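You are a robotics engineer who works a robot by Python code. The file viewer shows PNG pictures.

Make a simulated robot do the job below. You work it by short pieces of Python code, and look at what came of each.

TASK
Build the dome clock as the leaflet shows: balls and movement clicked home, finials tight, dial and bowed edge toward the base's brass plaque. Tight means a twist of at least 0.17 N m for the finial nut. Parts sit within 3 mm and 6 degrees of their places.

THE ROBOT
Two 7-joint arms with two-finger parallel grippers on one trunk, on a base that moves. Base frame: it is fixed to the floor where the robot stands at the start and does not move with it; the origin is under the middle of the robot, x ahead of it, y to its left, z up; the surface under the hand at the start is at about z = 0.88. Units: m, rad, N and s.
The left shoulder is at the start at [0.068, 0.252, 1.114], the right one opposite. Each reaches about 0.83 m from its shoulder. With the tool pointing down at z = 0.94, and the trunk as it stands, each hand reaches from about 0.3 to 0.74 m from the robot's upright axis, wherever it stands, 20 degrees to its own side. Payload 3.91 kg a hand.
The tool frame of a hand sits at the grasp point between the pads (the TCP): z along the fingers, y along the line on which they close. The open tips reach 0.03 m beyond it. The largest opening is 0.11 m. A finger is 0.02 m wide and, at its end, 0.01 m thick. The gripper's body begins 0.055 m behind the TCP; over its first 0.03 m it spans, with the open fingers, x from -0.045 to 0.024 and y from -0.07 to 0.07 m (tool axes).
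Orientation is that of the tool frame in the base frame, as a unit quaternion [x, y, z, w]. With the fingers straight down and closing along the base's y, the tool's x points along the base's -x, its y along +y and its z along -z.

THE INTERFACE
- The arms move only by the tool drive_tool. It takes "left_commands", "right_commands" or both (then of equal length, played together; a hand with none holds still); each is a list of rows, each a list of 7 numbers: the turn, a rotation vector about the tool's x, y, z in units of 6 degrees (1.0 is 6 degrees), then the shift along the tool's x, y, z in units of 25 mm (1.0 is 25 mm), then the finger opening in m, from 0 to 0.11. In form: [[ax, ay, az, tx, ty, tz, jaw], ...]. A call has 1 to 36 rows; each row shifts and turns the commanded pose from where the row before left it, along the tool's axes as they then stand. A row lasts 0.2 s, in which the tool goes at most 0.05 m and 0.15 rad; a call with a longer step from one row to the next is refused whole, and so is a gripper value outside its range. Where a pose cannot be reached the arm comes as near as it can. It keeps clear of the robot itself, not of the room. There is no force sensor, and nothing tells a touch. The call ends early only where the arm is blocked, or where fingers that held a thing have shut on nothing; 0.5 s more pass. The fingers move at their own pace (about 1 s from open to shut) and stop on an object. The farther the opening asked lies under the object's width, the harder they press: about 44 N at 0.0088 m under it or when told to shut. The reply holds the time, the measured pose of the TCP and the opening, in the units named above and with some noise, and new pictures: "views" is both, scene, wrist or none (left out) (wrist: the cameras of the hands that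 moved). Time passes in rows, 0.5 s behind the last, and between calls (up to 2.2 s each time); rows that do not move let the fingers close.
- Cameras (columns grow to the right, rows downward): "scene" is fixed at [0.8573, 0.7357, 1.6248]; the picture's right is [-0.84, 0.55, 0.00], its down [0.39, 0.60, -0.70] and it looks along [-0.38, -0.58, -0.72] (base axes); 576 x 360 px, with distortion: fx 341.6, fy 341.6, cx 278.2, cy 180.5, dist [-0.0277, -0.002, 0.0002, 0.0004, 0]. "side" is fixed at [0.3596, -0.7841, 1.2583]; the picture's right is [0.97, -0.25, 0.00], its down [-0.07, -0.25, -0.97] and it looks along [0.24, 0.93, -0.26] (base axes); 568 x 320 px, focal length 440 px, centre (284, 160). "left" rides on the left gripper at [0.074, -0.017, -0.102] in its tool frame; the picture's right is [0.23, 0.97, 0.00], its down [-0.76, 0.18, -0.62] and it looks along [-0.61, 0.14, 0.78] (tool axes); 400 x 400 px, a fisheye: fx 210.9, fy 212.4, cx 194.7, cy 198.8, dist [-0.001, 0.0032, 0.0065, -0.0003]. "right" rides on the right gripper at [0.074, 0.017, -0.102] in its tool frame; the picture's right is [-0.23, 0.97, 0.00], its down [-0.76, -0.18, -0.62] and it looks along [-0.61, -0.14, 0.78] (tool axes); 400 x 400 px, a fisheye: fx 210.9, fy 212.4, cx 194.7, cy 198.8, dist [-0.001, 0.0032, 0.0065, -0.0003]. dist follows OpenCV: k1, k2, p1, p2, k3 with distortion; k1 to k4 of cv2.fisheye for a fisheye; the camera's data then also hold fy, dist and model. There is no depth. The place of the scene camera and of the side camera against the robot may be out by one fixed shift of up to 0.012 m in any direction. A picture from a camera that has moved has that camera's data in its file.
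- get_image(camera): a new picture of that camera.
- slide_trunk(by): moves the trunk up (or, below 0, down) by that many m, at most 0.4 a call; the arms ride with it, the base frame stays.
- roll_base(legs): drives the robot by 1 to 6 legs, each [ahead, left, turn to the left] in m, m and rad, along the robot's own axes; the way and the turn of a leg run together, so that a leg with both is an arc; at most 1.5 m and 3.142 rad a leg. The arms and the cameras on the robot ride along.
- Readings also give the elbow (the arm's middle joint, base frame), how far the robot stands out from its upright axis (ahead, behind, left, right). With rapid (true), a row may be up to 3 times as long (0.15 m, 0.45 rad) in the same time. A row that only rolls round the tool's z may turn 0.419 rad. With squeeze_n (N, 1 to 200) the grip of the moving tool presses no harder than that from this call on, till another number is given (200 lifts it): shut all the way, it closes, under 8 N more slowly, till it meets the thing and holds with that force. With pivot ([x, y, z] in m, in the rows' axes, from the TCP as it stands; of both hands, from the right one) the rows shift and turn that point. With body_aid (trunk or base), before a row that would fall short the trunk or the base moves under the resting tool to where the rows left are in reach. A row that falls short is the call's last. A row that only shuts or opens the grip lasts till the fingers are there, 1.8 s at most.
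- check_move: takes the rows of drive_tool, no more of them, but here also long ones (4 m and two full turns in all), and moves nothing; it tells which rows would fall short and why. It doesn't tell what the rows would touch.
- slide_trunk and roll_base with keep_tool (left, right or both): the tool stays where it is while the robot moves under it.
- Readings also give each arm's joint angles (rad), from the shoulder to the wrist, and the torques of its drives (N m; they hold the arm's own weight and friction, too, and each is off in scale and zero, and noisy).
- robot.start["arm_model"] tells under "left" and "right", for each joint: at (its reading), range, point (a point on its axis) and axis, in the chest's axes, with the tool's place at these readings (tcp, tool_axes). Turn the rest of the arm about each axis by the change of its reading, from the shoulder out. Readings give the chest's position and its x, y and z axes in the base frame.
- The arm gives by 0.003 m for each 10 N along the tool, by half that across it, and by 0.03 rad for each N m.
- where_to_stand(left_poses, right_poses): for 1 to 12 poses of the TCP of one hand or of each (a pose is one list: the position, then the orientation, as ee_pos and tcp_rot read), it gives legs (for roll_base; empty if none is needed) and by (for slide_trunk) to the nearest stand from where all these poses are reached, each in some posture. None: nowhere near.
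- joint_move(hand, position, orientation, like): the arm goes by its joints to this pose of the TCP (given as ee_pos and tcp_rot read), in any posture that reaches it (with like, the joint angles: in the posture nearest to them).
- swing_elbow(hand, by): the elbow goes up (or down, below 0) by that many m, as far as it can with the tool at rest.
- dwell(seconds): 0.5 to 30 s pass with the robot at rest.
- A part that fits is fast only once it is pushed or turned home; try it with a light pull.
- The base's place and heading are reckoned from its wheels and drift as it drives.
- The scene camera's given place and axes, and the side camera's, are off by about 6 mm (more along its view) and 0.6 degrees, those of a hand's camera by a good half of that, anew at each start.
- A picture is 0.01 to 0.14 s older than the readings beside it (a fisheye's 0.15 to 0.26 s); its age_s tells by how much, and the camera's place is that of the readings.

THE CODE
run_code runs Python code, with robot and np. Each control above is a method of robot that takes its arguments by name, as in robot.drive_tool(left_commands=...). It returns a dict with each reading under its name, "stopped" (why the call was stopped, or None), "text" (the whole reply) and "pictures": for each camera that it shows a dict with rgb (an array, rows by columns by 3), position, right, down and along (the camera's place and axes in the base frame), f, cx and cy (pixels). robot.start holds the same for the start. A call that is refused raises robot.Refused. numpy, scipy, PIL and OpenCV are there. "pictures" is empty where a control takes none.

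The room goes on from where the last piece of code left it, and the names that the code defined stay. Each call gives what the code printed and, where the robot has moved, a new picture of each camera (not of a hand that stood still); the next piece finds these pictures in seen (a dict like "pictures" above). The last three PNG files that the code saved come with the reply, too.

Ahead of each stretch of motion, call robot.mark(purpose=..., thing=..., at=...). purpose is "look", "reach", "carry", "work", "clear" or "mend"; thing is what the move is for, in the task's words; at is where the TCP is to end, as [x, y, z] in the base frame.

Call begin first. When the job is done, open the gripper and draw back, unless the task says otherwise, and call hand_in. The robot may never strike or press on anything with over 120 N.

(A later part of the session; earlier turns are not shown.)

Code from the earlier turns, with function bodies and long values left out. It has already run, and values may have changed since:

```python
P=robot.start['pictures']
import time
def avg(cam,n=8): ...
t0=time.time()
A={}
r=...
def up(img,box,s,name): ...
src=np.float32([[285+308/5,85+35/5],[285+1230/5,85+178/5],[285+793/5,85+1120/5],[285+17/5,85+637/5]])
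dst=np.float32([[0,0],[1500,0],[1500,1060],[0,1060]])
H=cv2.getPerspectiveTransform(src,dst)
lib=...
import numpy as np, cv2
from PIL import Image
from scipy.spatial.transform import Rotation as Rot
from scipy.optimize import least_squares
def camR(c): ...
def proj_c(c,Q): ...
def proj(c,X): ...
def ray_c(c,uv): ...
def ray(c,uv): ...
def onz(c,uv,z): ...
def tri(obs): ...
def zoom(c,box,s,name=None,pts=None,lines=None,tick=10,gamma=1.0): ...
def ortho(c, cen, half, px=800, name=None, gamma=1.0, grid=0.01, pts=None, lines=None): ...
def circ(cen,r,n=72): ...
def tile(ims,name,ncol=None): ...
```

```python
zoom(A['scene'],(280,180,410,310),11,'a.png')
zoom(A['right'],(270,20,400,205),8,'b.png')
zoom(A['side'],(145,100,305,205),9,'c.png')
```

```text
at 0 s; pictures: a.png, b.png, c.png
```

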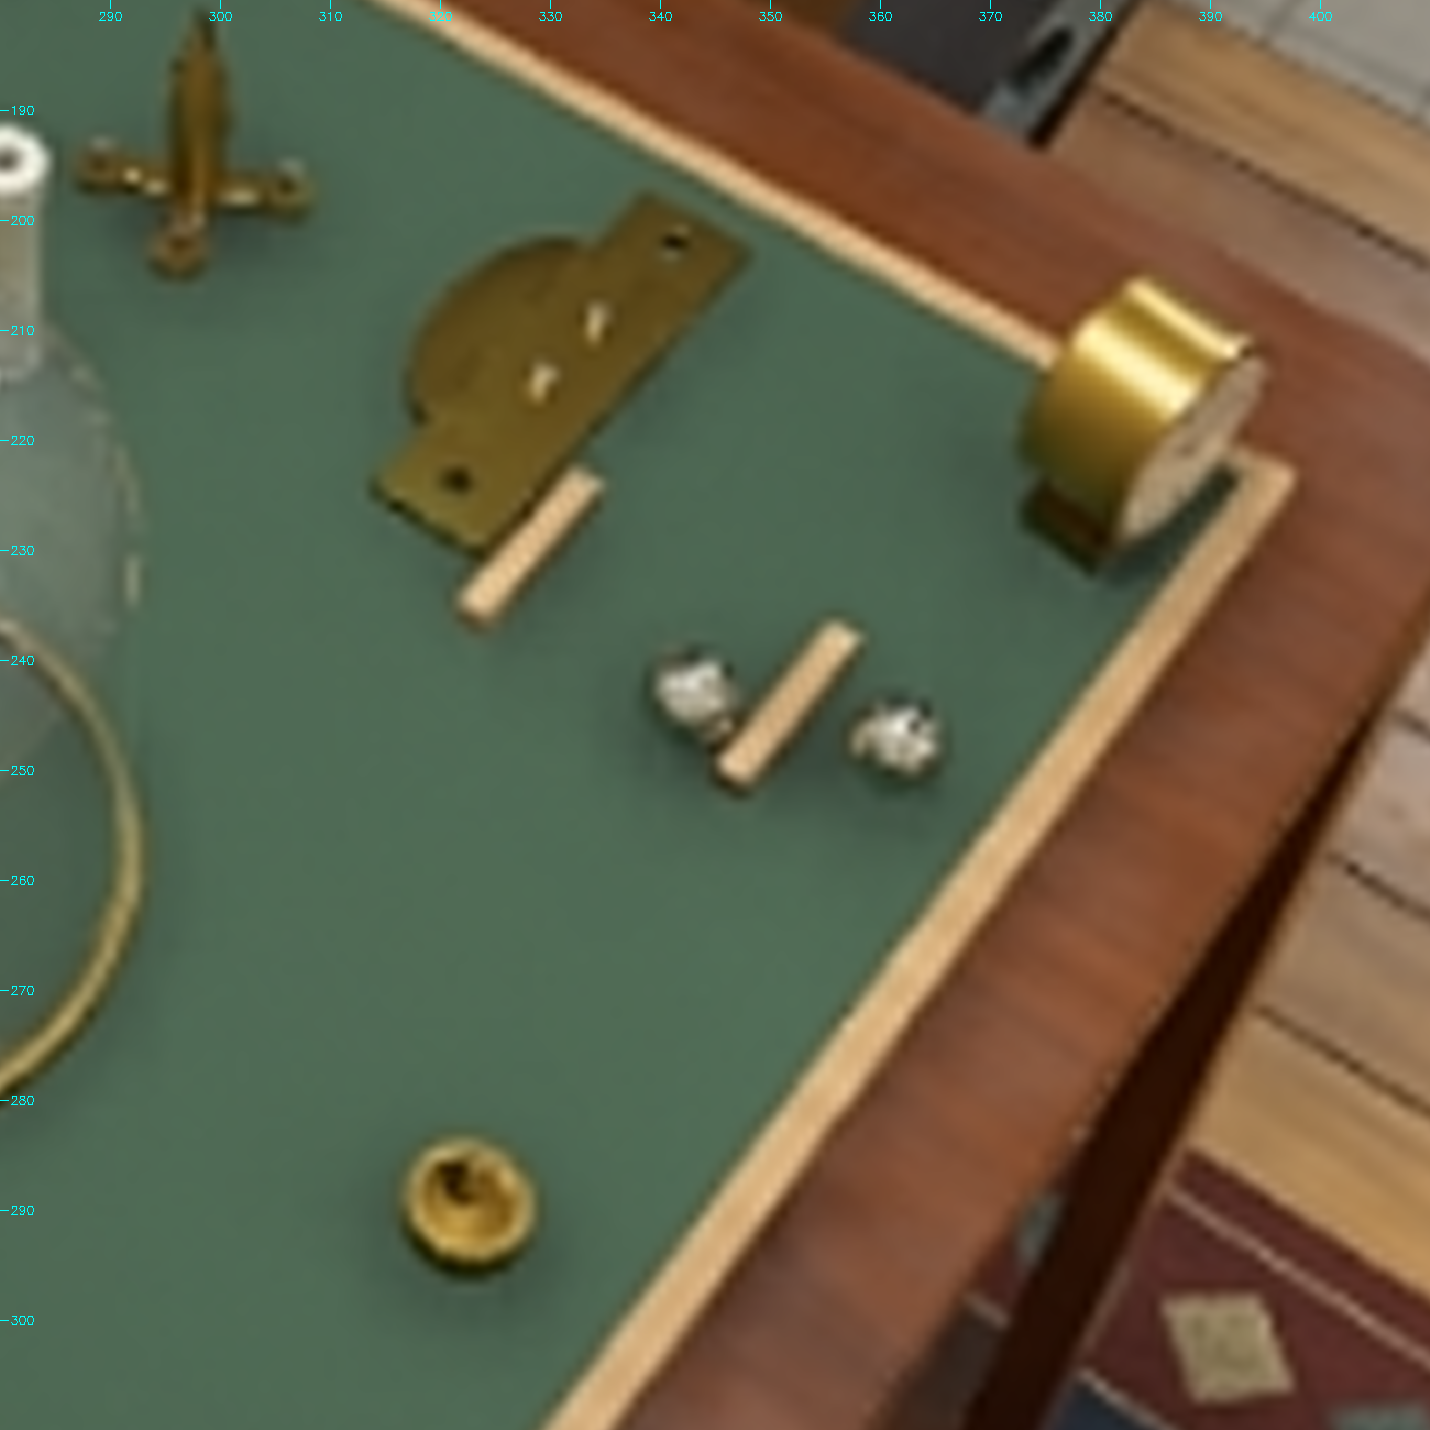

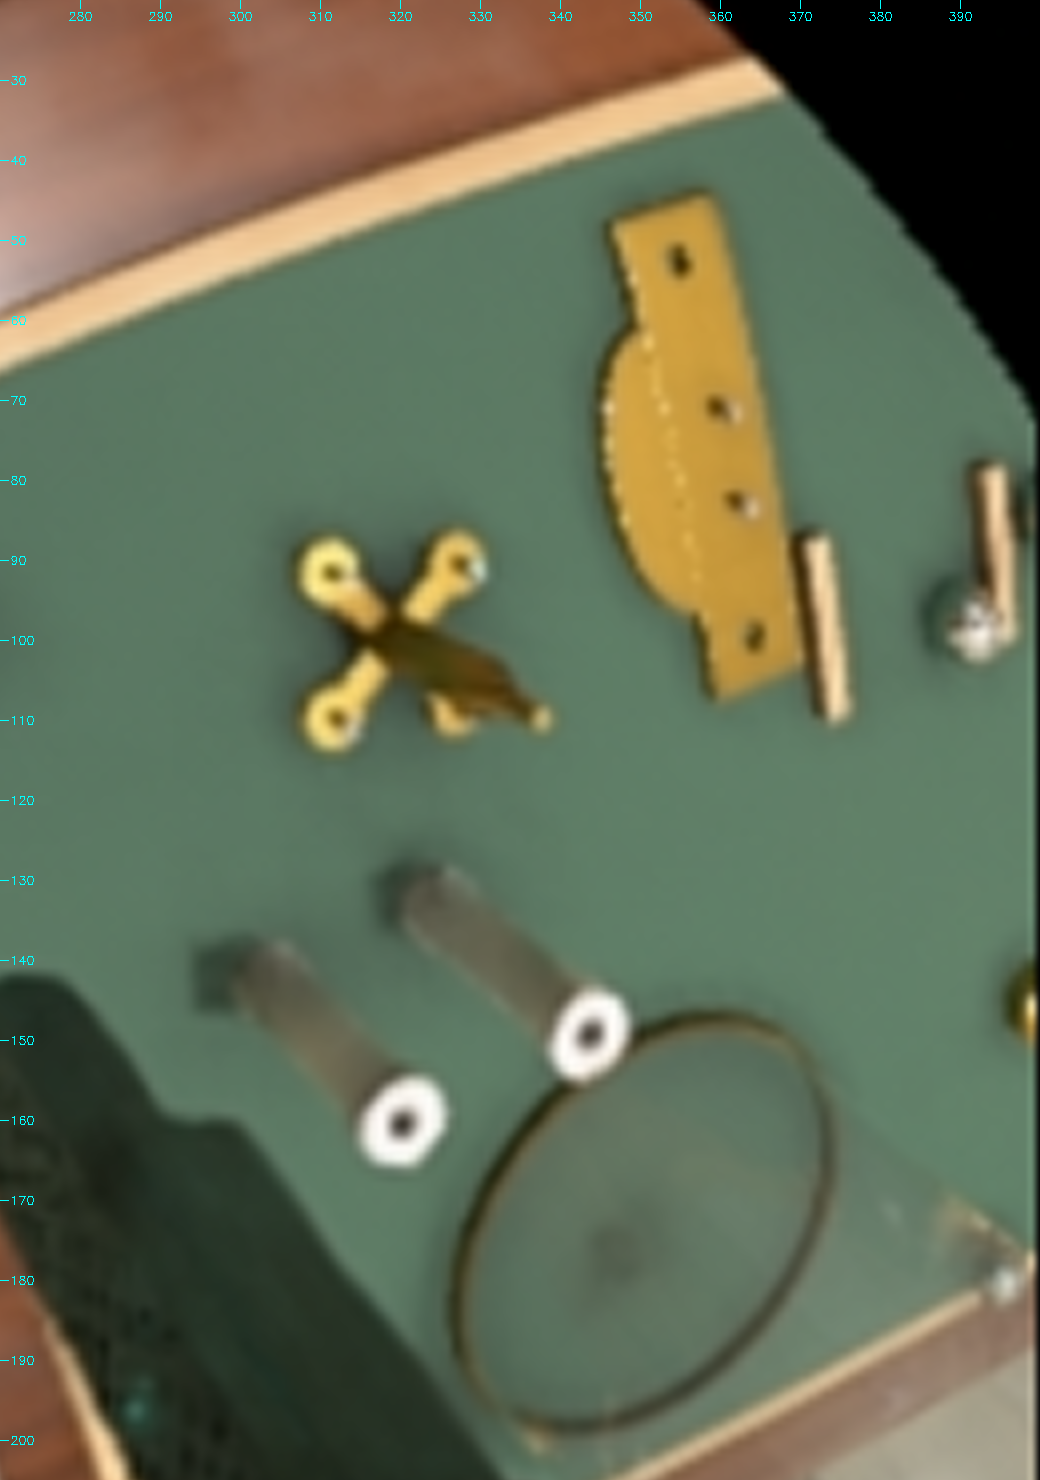

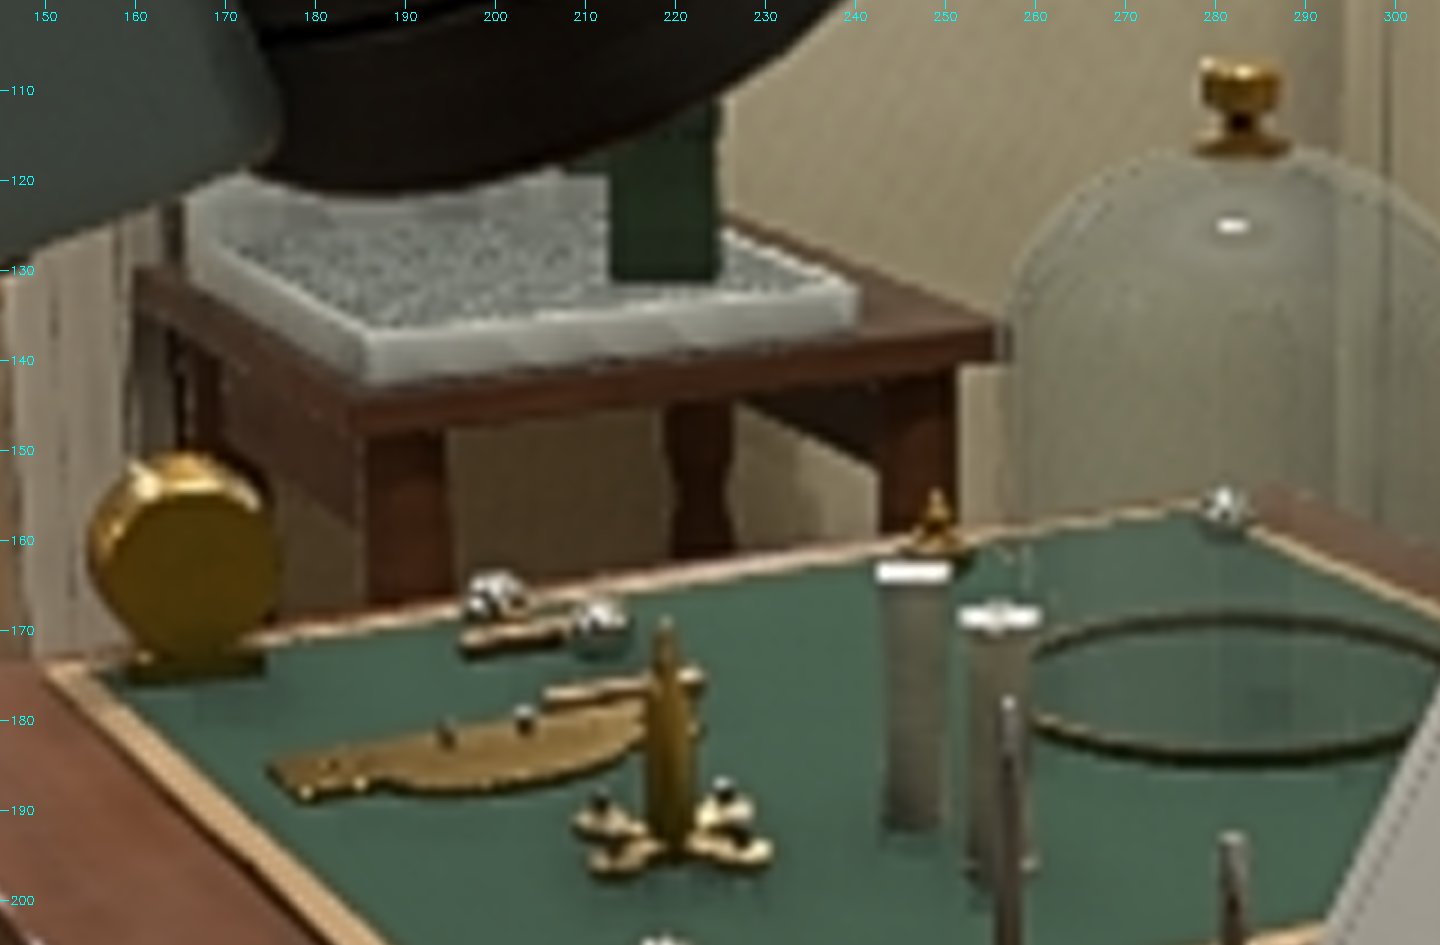

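```python
zoom(A['scene'],(170,220,340,360),8,'a.png')
zoom(A['left'],(0,110,170,225),8,'b.png')
zoom(A['left'],(165,95,290,240),9,'c.png')
```

```text
at 0 s; pictures: a.png, b.png, c.png
```

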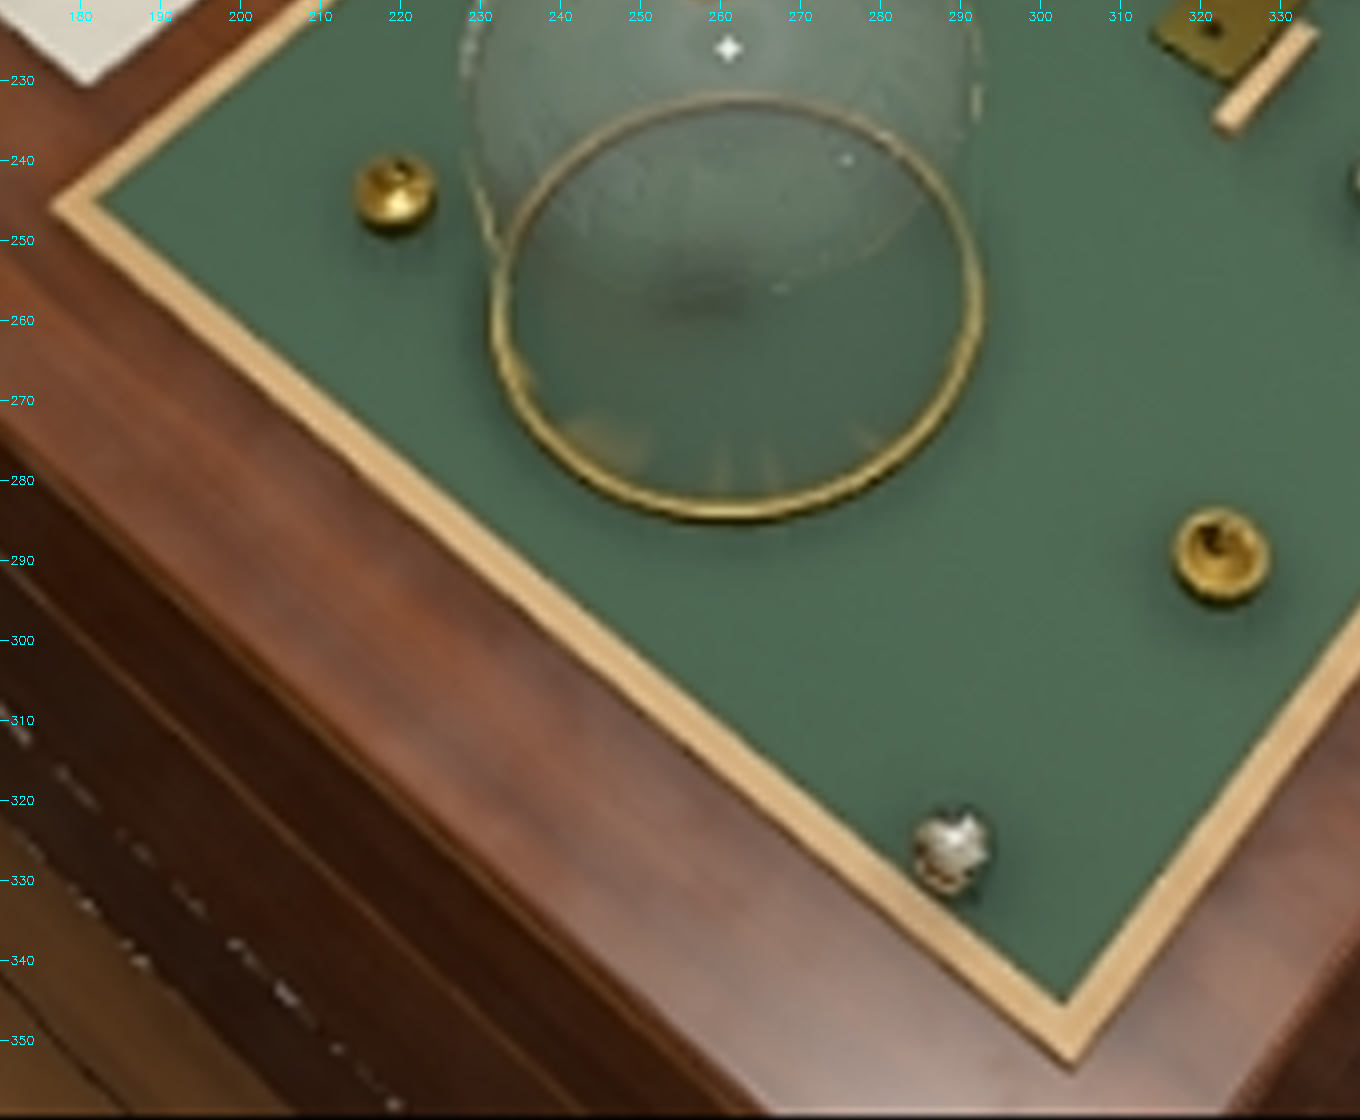

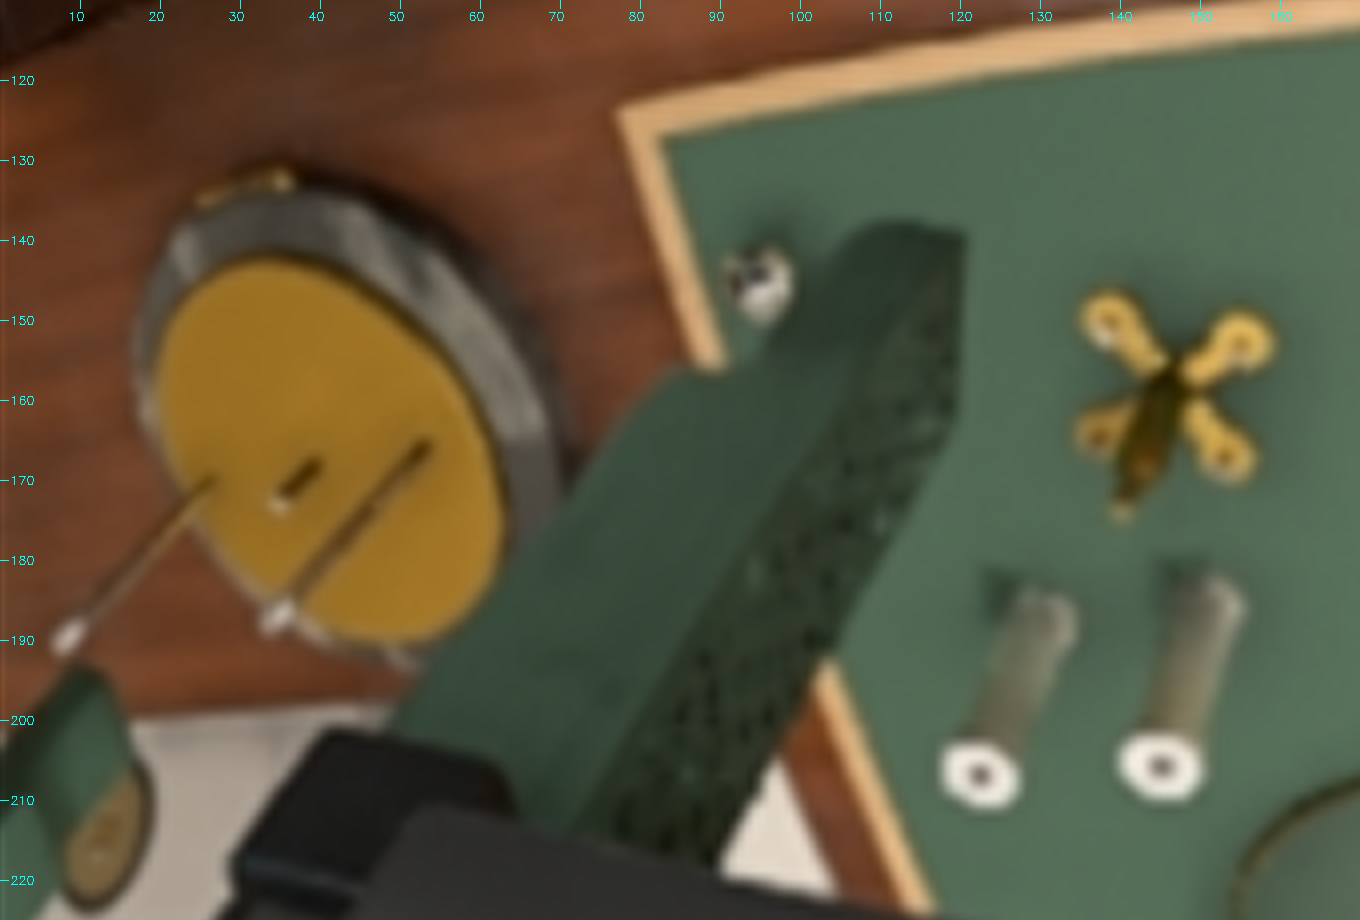

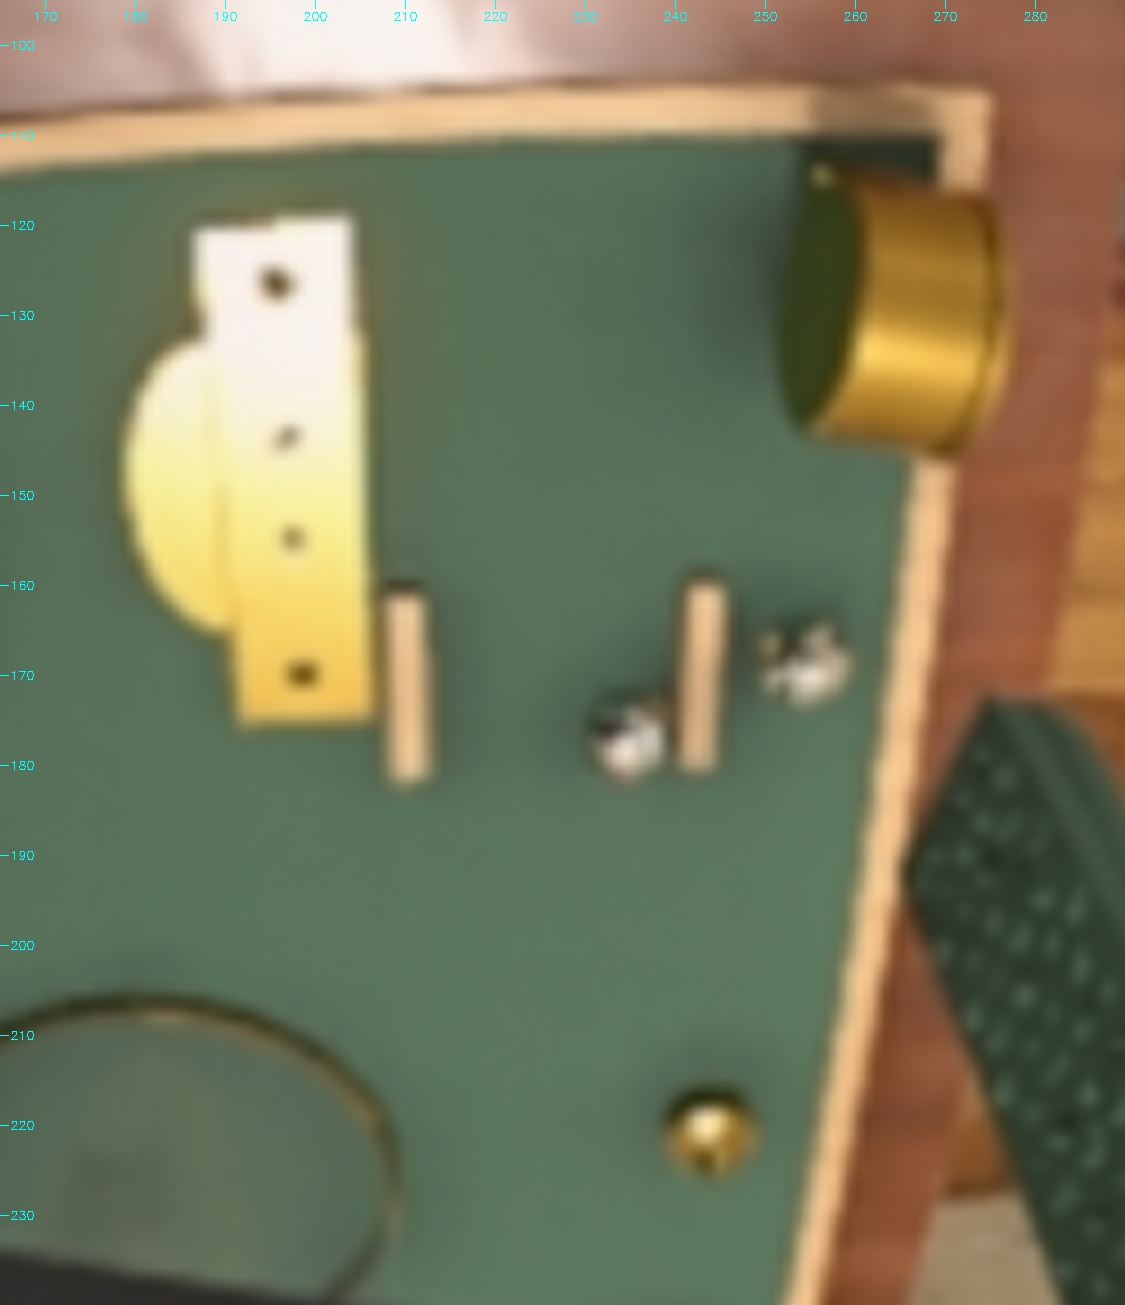

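```python
lib2=r'''
V={}   # views: name -> camera dict (with 'cam')
OBS={} # view -> {point: (u,v[,sd])}
CAL={c:np.zeros(6) for c in ['scene','side','left','right']}
DV={}
def corr(c,cal=None,dv=None):
    cal=CAL[c['cam']] if cal is None else cal
    if dv is not None: cal=cal+dv
    R=camR(c); d=dict(c); d['position']=c['position']+R@cal[3:6]; R2=R@Rot.from_rotvec(cal[:3]).as_matrix()
    d['right'],d['down'],d['along']=R2.T; return d
def C(name): return corr(V[name],None,DV.get(name))
PT={}
def BA(extra=None,vsd=(0.0006,0.0002),verbose=True,nx=0):
    cams=list(CAL); cnt={}
    for v in OBS:
        for p in OBS[v]: cnt[p]=cnt.get(p,0)+1
    names=[p for p in cnt if cnt[p]>=2]; idx={p:i for i,p in enumerate(names)}
    for p in names:
        if p not in PT: PT[p]=tri([(C(v),np.array(OBS[v][p][:2])) for v in OBS if p in OBS[v]])[0]
    hv=[v for v in OBS if V[v]['cam'] in('left','right')]
    x0=np.concatenate([CAL[c] for c in cams]+[DV.get(v,np.zeros(6)) for v in hv]+[PT[p] for p in names])
    pre={v:([p for p in OBS[v] if p in idx]) for v in OBS}
    UV={v:np.array([OBS[v][p][:2] for p in pre[v]]) for v in OBS}
    SD={v:np.array([OBS[v][p][2] if len(OBS[v][p])>2 else 0.4 for p in pre[v]]) for v in OBS}
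    def unpack(x):
        cal={c:x[6*i:6*i+6] for i,c in enumerate(cams)}; o=24
        dv={v:x[o+6*i:o+6*i+6] for i,v in enumerate(hv)}; o+=6*len(hv)
        return cal,dv,x[o:].reshape(-1,3)
    def f(x,det=False):
        cal,dv,X=unpack(x); r=[]; D={}
        for v in OBS:
            if not pre[v]: continue
            c=corr(V[v],cal[V[v]['cam']],dv.get(v))
            e=proj(c,X[[idx[p] for p in pre[v]]])-UV[v]; D[v]=dict(zip(pre[v],e)); r.append((e/SD[v][:,None]).ravel())
        for c in cams:
            s=np.array([0.008]*3+[0.008,0.008,0.012]) if c in('scene','side') else np.array([0.005]*3+[0.0025]*3)
            r.append(cal[c]/s)
        for v in hv: r.append(dv[v]/np.array([vsd[0]]*3+[vsd[1]]*3))
        if extra: r.append(np.array(extra({p:X[i] for p,i in idx.items()},cal)))
        return D if det else np.concatenate(r)
    s=least_squares(f,x0,x_scale=1e-3,loss='soft_l1',f_scale=2.0)
    cal,dv,X=unpack(s.x); CAL.update(cal); DV.update(dv)
    cov=np.linalg.pinv(s.jac.T@s.jac); sc,_,sX=unpack(np.sqrt(np.diag(cov)))
    for p in names: PT[p]=X[idx[p]]
    if verbose:
        for c in cams: print(c,'deg',np.degrees(cal[c][:3]).round(2),'mm',(cal[c][3:]*1e3).round(1),'sd',np.degrees(sc[c][:3]).round(2),(sc[c][3:]*1e3).round(1))
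        for p in names:
            if verbose is True or p in verbose: print(p,(PT[p]*1e3).round(1),(sX[idx[p]]*1e3).round(1),cnt[p])
        D=f(s.x,True)
        for v in D: print(v,'rms %.2f'%np.sqrt(np.mean(np.square(list(D[v].values())))),{p:e.round(1) for p,e in D[v].items() if np.abs(e).max()>0.9})
'''
open('lib2.py','w').write(lib2); exec(lib2)
for c in A: V[c+'0']=dict(A[c],cam=c)
OBS['scene0']=dict(pRt=(218.8,120.4,.6),pLt=(241.1,132.9,.6),pLf=(243.1,155.2,.6),pCt=(231.6,143.2),mNRi=(281.5,161.8),mNRo=(281.5,159.1),c1=(265.7,185.5,.25),c2=(280.3,194.5,.25),rt=(298.5,181.8,.6),knob=(258.8,206.6),hN=(341.4,201.9),hF=(321.5,223.6),mNLo=(398,222.9),b1=(279.4,170.6,.6),b2=(343,243.4,.6),b3=(361.5,247.5,.6),b4=(289,326.6,.6),mFLo=(304,353.2))
OBS['right0']=dict(pRt=(150.3,201.4,.6),pRf=(157.6,170.8,.6),pLt=(206.7,174.3,.6),pLf=(204,147,.6),pCt=(179.4,165.3),pCf=(179.8,159.4,.6),mNRo=(227.4,79.1),mNRi=(235.7,82),b1=(260.8,98.7,.6),hN=(355,52.6),hF=(364.3,99.6),c1=(320.4,160.4,.25),c2=(343.8,149.3,.25),rt=(337.5,109.6))
OBS['side0']=dict(pLt=(257.1,177.7),pLf=(257.1,220.7),pRt=(281.9,192.7),pRf=(281.5,239.2),pCt=(268.6,218.6),pCf=(268.7,229.6),c1=(256.1,168.3),c2=(246.5,163.5),rt=(218.9,168.9),mNRo=(202.7,223.8),mNRi=(205.3,220.5),b1=(218.9,208.8),mNLo=(150,174.2,.7),knob=(282.8,107.3),b2=(211.3,169.8),b3=(200,166.7),b4=(281,156.9))
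OBS['left0']=dict(pRt=(8.1,190.1,.6),pRf=(26.6,170.2,.6),pLt=(34.2,187.7,.6),pLf=(53,166,.6),pCt=(34.9,172.6),pCf=(39.6,168.1,.6),mNRo=(77.1,123.4),mNRi=(82.4,127.1),c1=(122.5,206.9,.25),c2=(145.3,205.8,.25),rt=(140.1,174),b1=(95,145.2,.6),hN=(195.8,126.4),hF=(198.7,169.9),mNLo=(275.3,105.2),b2=(234.7,176.7,.6),b3=(254.4,168.6,.6))
def extra(P,cal):
    r=[]
    for k in 'RLC': r+=list((P['p%st'%k][:2]-P['p%sf'%k][:2])/0.0002)
    r+=list(((P['pRf']+P['pLf'])/2-P['pCf'])/0.0002)
    for a,b in [('pRt','pLt'),('pRf','pLf'),('c1','c2'),('hN','hF'),('mNRo','mNLo'),('b1','b2'),('b1','b3'),('b1','b4')]: r.append((P[a][2]-P[b][2])/0.0003)
    return r
BA(extra)
```

```text
scene deg [-0.01 -0.02  0.23] mm [2.7 5.8 1.2] sd [0.24 0.21 0.2 ] [4.1 4.8 6.9]
side deg [-0.03 -0.01 -0.53] mm [-1.1  8.8 -7.7] sd [0.14 0.19 0.2 ] [4.2 3.8 7.7]
left deg [-0.07 -0.07 -0.  ] mm [-1.4 -0.1  2. ] sd [0.23 0.21 0.16] [2.2 2.  2.2]
right deg [0.04 0.29 0.1 ] mm [ 0.8  0.6 -3.5] sd [0.23 0.24 0.17] [2.1 2.  2.3]
pRt [534.8 -88.6 995.3] [2.8 2.9 3.1] 4
pLt [508.2   4.  995.4] [2.6 2.4 3.1] 4
pLf [508.2   3.9 907.2] [2.6 2.4 3.6] 4
pCt [521.4 -42.4 929.2] [2.7 2.6 3.5] 4
mNRi [411.8  78.3 886. ] [2.3 2.2 3.8] 4
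mNRo [404.9  65.5 885.1] [2.3 2.2 3.8] 4
c1 [543.2 197.4 958.3] [2.8 2.2 3.2] 4
c2 [528.3 245.8 958.3] [2.7 2.3 3.2] 4
rt [458.1 228.6 952.5] [2.4 2.2 3.3] 4
knob [ 644.1  340.4 1080.6] [3.4 3.  2.9] 2
hN [368.4 313.8 892. ] [2.3 2.5 3.8] 3
hF [461.  342.1 892. ] [2.6 2.7 3.8] 3
mNLo [285.2 451.2 885.2] [2.4 3.4 3.8] 3
b1 [444.4 114.2 895.5] [2.4 2.2 3.7] 4
b2 [456.4 422.1 895.5] [2.7 3.3 3.7] 3
b3 [426.5 457.5 895.6] [2.6 3.5 3.7] 3
b4 [686.2 519.  895.5] [3.9 3.9 3.7] 2
pRf [534.8 -88.7 907.2] [2.8 2.9 3.6] 3
pCf [521.4 -42.4 907.2] [2.7 2.6 3.6] 3
scene0 rms 0.18 {}
right0 rms 0.13 {}
side0 rms 0.19 {}
left0 rms 0.31 {}
at 0 s; pictures: none, as the robot has not moved
```

```python
ortho(C('scene0'),[0.54,0.24,0.887],0.38,1300,'a.png',grid=0.05)
tile([ortho(C('left0'),[0.415,0.328,0.892],0.08,650),ortho(C('right0'),[0.458,0.2286,0.892],0.05,650),ortho(C('right0'),[0.5214,-0.0424,0.907],0.1,650),ortho(C('left0'),[0.458,0.2286,0.892],0.05,650)],'b.png',2)
def elev(c,cen,half,px=600,name=None,gamma=1.0,grid=0.01,n=None,lines=None):
    # upright plane through cen facing the camera
    cen=np.array(cen,float)
    if n is None: n=cen-c['position']
    n=np.array(n,float); n[2]=0; n/=np.linalg.norm(n); rt=np.array([n[1],-n[0],0])
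    g=(np.arange(px)-px/2)*(2*half/px); U,W=np.meshgrid(g,g)
    X=cen+U.reshape(-1,1)*rt+W.reshape(-1,1)*np.array([0,0,-1.])
    uv=proj(c,X).astype(np.float32).reshape(px,px,2); o=cv2.remap(c['rgb'],uv[...,0],uv[...,1],cv2.INTER_CUBIC)
    if gamma!=1: o=(255*(o/255.)**gamma).astype(np.uint8)
    k=px/(2*half)
    for v in np.arange(np.ceil(-half/grid)*grid,half,grid):
        u=int(round(v*k+px/2)); cv2.line(o,(u,0),(u,8),(0,255,255),1); cv2.putText(o,'%d'%round(v*1000),(u-8,20),0,0.4,(0,255,255),1)
    for v in np.arange(np.ceil((cen[2]-half)/grid)*grid,cen[2]+half,grid):
        u=int(round(-(v-cen[2])*k+px/2)); cv2.line(o,(0,u),(8,u),(0,255,255),1); cv2.putText(o,'%d'%round(v*1000),(10,u+4),0,0.4,(0,255,255),1)
    if name: Image.fromarray(o).save(name)
    return o
f1,e=tri([(C('side0'),np.array([249,154.5])),(C('scene0'),np.array([322.8,284])),(C('left0'),np.array([244,225]))]);print('finial1 tip',f1,e)
mv,e=tri([(C('side0'),np.array([165.6,161.5])),(C('scene0'),np.array([383.5,217.5])),(C('left0'),np.array([264,129.5]))]);print('movement',mv,e)
S=C('side0')
tile([elev(S,[0.4581,0.2286,0.92],0.045,450),elev(S,[0.5283,0.2458,0.92],0.045,450),elev(S,[f1[0],f1[1],0.905],0.045,450),elev(S,mv,0.045,450),elev(S,PT['knob']-[0,0,0.02],0.045,450),elev(S,[0.5348,-0.0886,0.97],0.045,450)],'c.png',3)
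```

```text
finial1 tip [0.5756 0.4883 0.9151] [-0.3746  0.6147 -0.088  -0.1181  0.1715  0.5641]
movement [0.3311 0.4321 0.923 ] [-0.2314  0.5282  0.3307 -0.3023 -0.077   0.4622]
at 0 s; pictures: a.png, b.png, c.png
```

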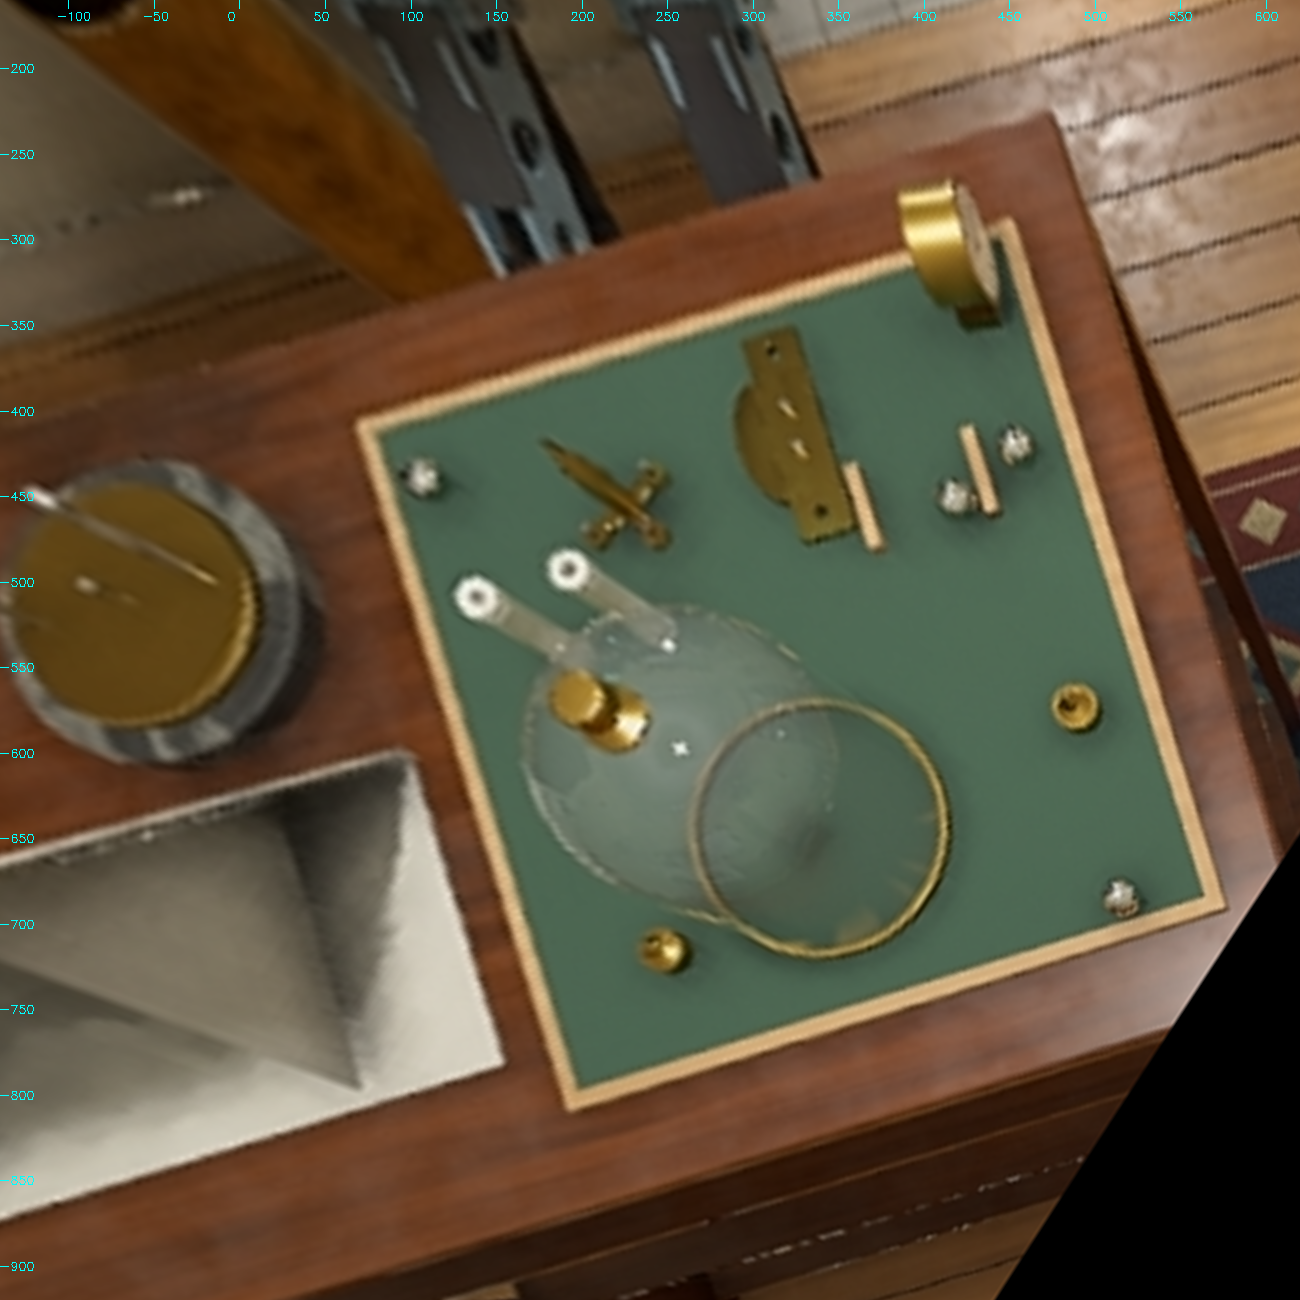

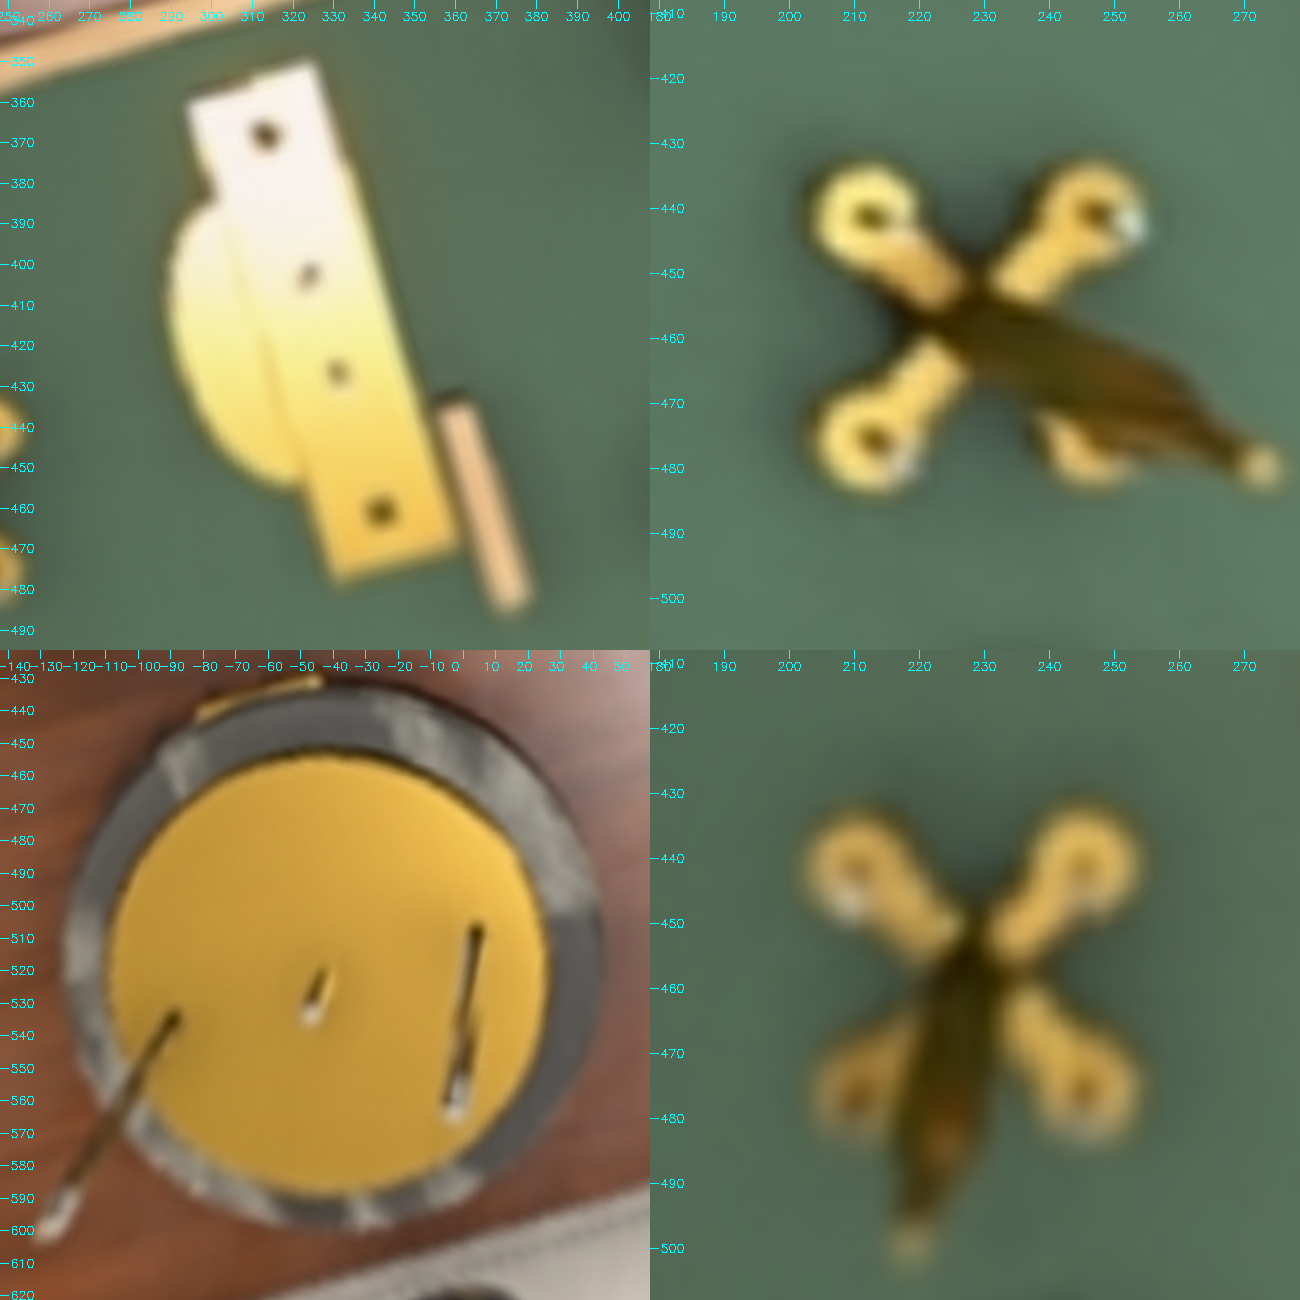

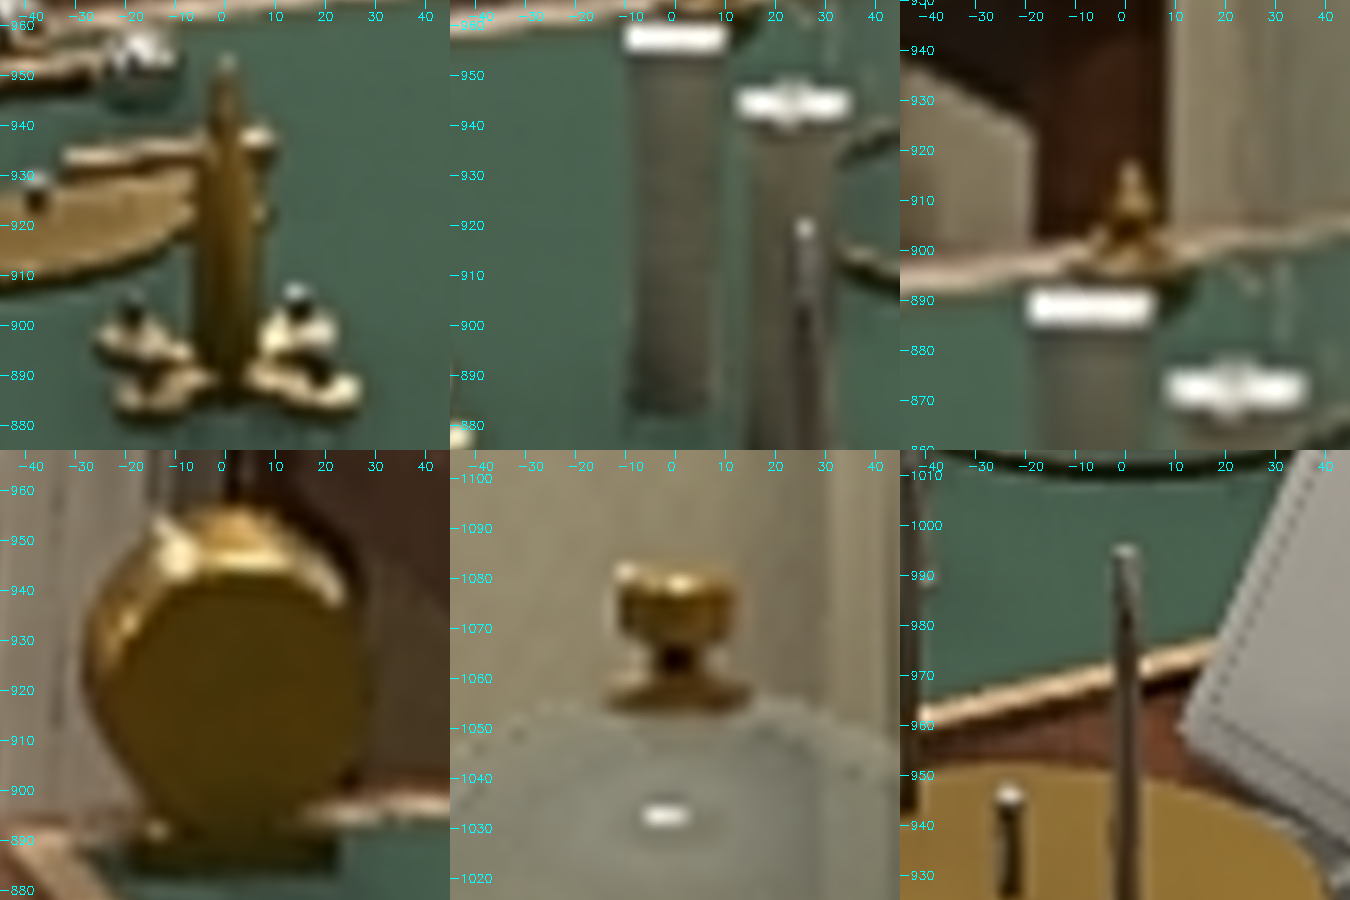

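```python
st=robot.start
def Rdown(yaw): return Rot.from_euler('z',yaw,degrees=True).as_matrix()@np.diag([-1.,1,-1])
def pose(p,yaw): return list(map(float,p))+list(map(float,Rot.from_matrix(Rdown(yaw)).as_quat()))
def fingers(p,R,w):
    L=[]
    for s in(-1,1):
        y=s*w/2
        L.append(np.array([[0.01,y,-0.055],[0.01,y,0.03],[-0.01,y,0.03],[-0.01,y,-0.055]])@R.T+p)
        L.append(np.array([[0.01,y,0.03],[0.01,y+s*0.01,0.03],[-0.01,y+s*.01,0.03],[-0.01,y,0.03]])@R.T+p)
    return L
def dens(L,n=8):
    L=np.array(L); return np.concatenate([np.linspace(L[i],L[i+1],n) for i in range(len(L)-1)])
FL={h:fingers(np.array(st[h+'_ee_pos']),Rot.from_quat(st[h+'_tcp_rot']).as_matrix(),0.11) for h in('left','right')}
tile([zoom(C(h+'0'),(0,100,400,300),3.5,lines=[proj(C(h+'0'),dens(l)) for l in FL[h]],gamma=0.6,tick=20) for h in('left','right')],'a.png',1)
zoom(C('scene0'),(235,30,425,135),7,'b.png',lines=[proj(C('scene0'),dens(l)) for l in FL['left']+FL['right']],gamma=0.7)
zoom(C('side0'),(195,100,245,140),14,'c.png',lines=[proj(C('side0'),dens(l)) for l in FL['right']],gamma=0.7)
for nm,p in [('b4',[0.686,0.519,0.918]),('f2',[0.716,0.249,0.918]),('base',[0.535,-0.089,1.02]),('dome',[0.644,0.34,1.095]),('domeTop',[0.521,-0.042,1.28]),('mv',[0.331,0.432,0.94])]:
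    print(nm,robot.where_to_stand(left_poses=[pose(p,17)])['text'])
print(robot.where_to_stand(left_poses=[pose(p,17) for p in [[0.686,0.519,0.918],[0.716,0.249,0.918],[0.535,-0.089,1.02],[0.644,0.34,1.095],[0.521,-0.042,1.28],[0.331,0.432,0.94]]])['text'])
```

```text
b4 legs: [[0.0, 0.15, 0.0], [0.0, 0.0, -0.524]]
by: 0.0
f2 legs: [[0.075, -0.075, 0.0], [0.0, 0.0, -0.262]]
by: 0.0
base legs: [[0.0, -0.15, 0.0]]
by: 0.0
dome legs: [[0.0, 0.0, -0.524]]
by: 0.0
domeTop legs: [[0.075, -0.075, 0.0], [0.0, 0.0, -0.262]]
by: 0.0
mv legs: []
by: 0.0
legs: [[0.075, -0.075, 0.0], [0.0, 0.0, -0.524]]
by: 0.0
at 0 s; pictures: scene, side, a.png, b.png, c.png
```

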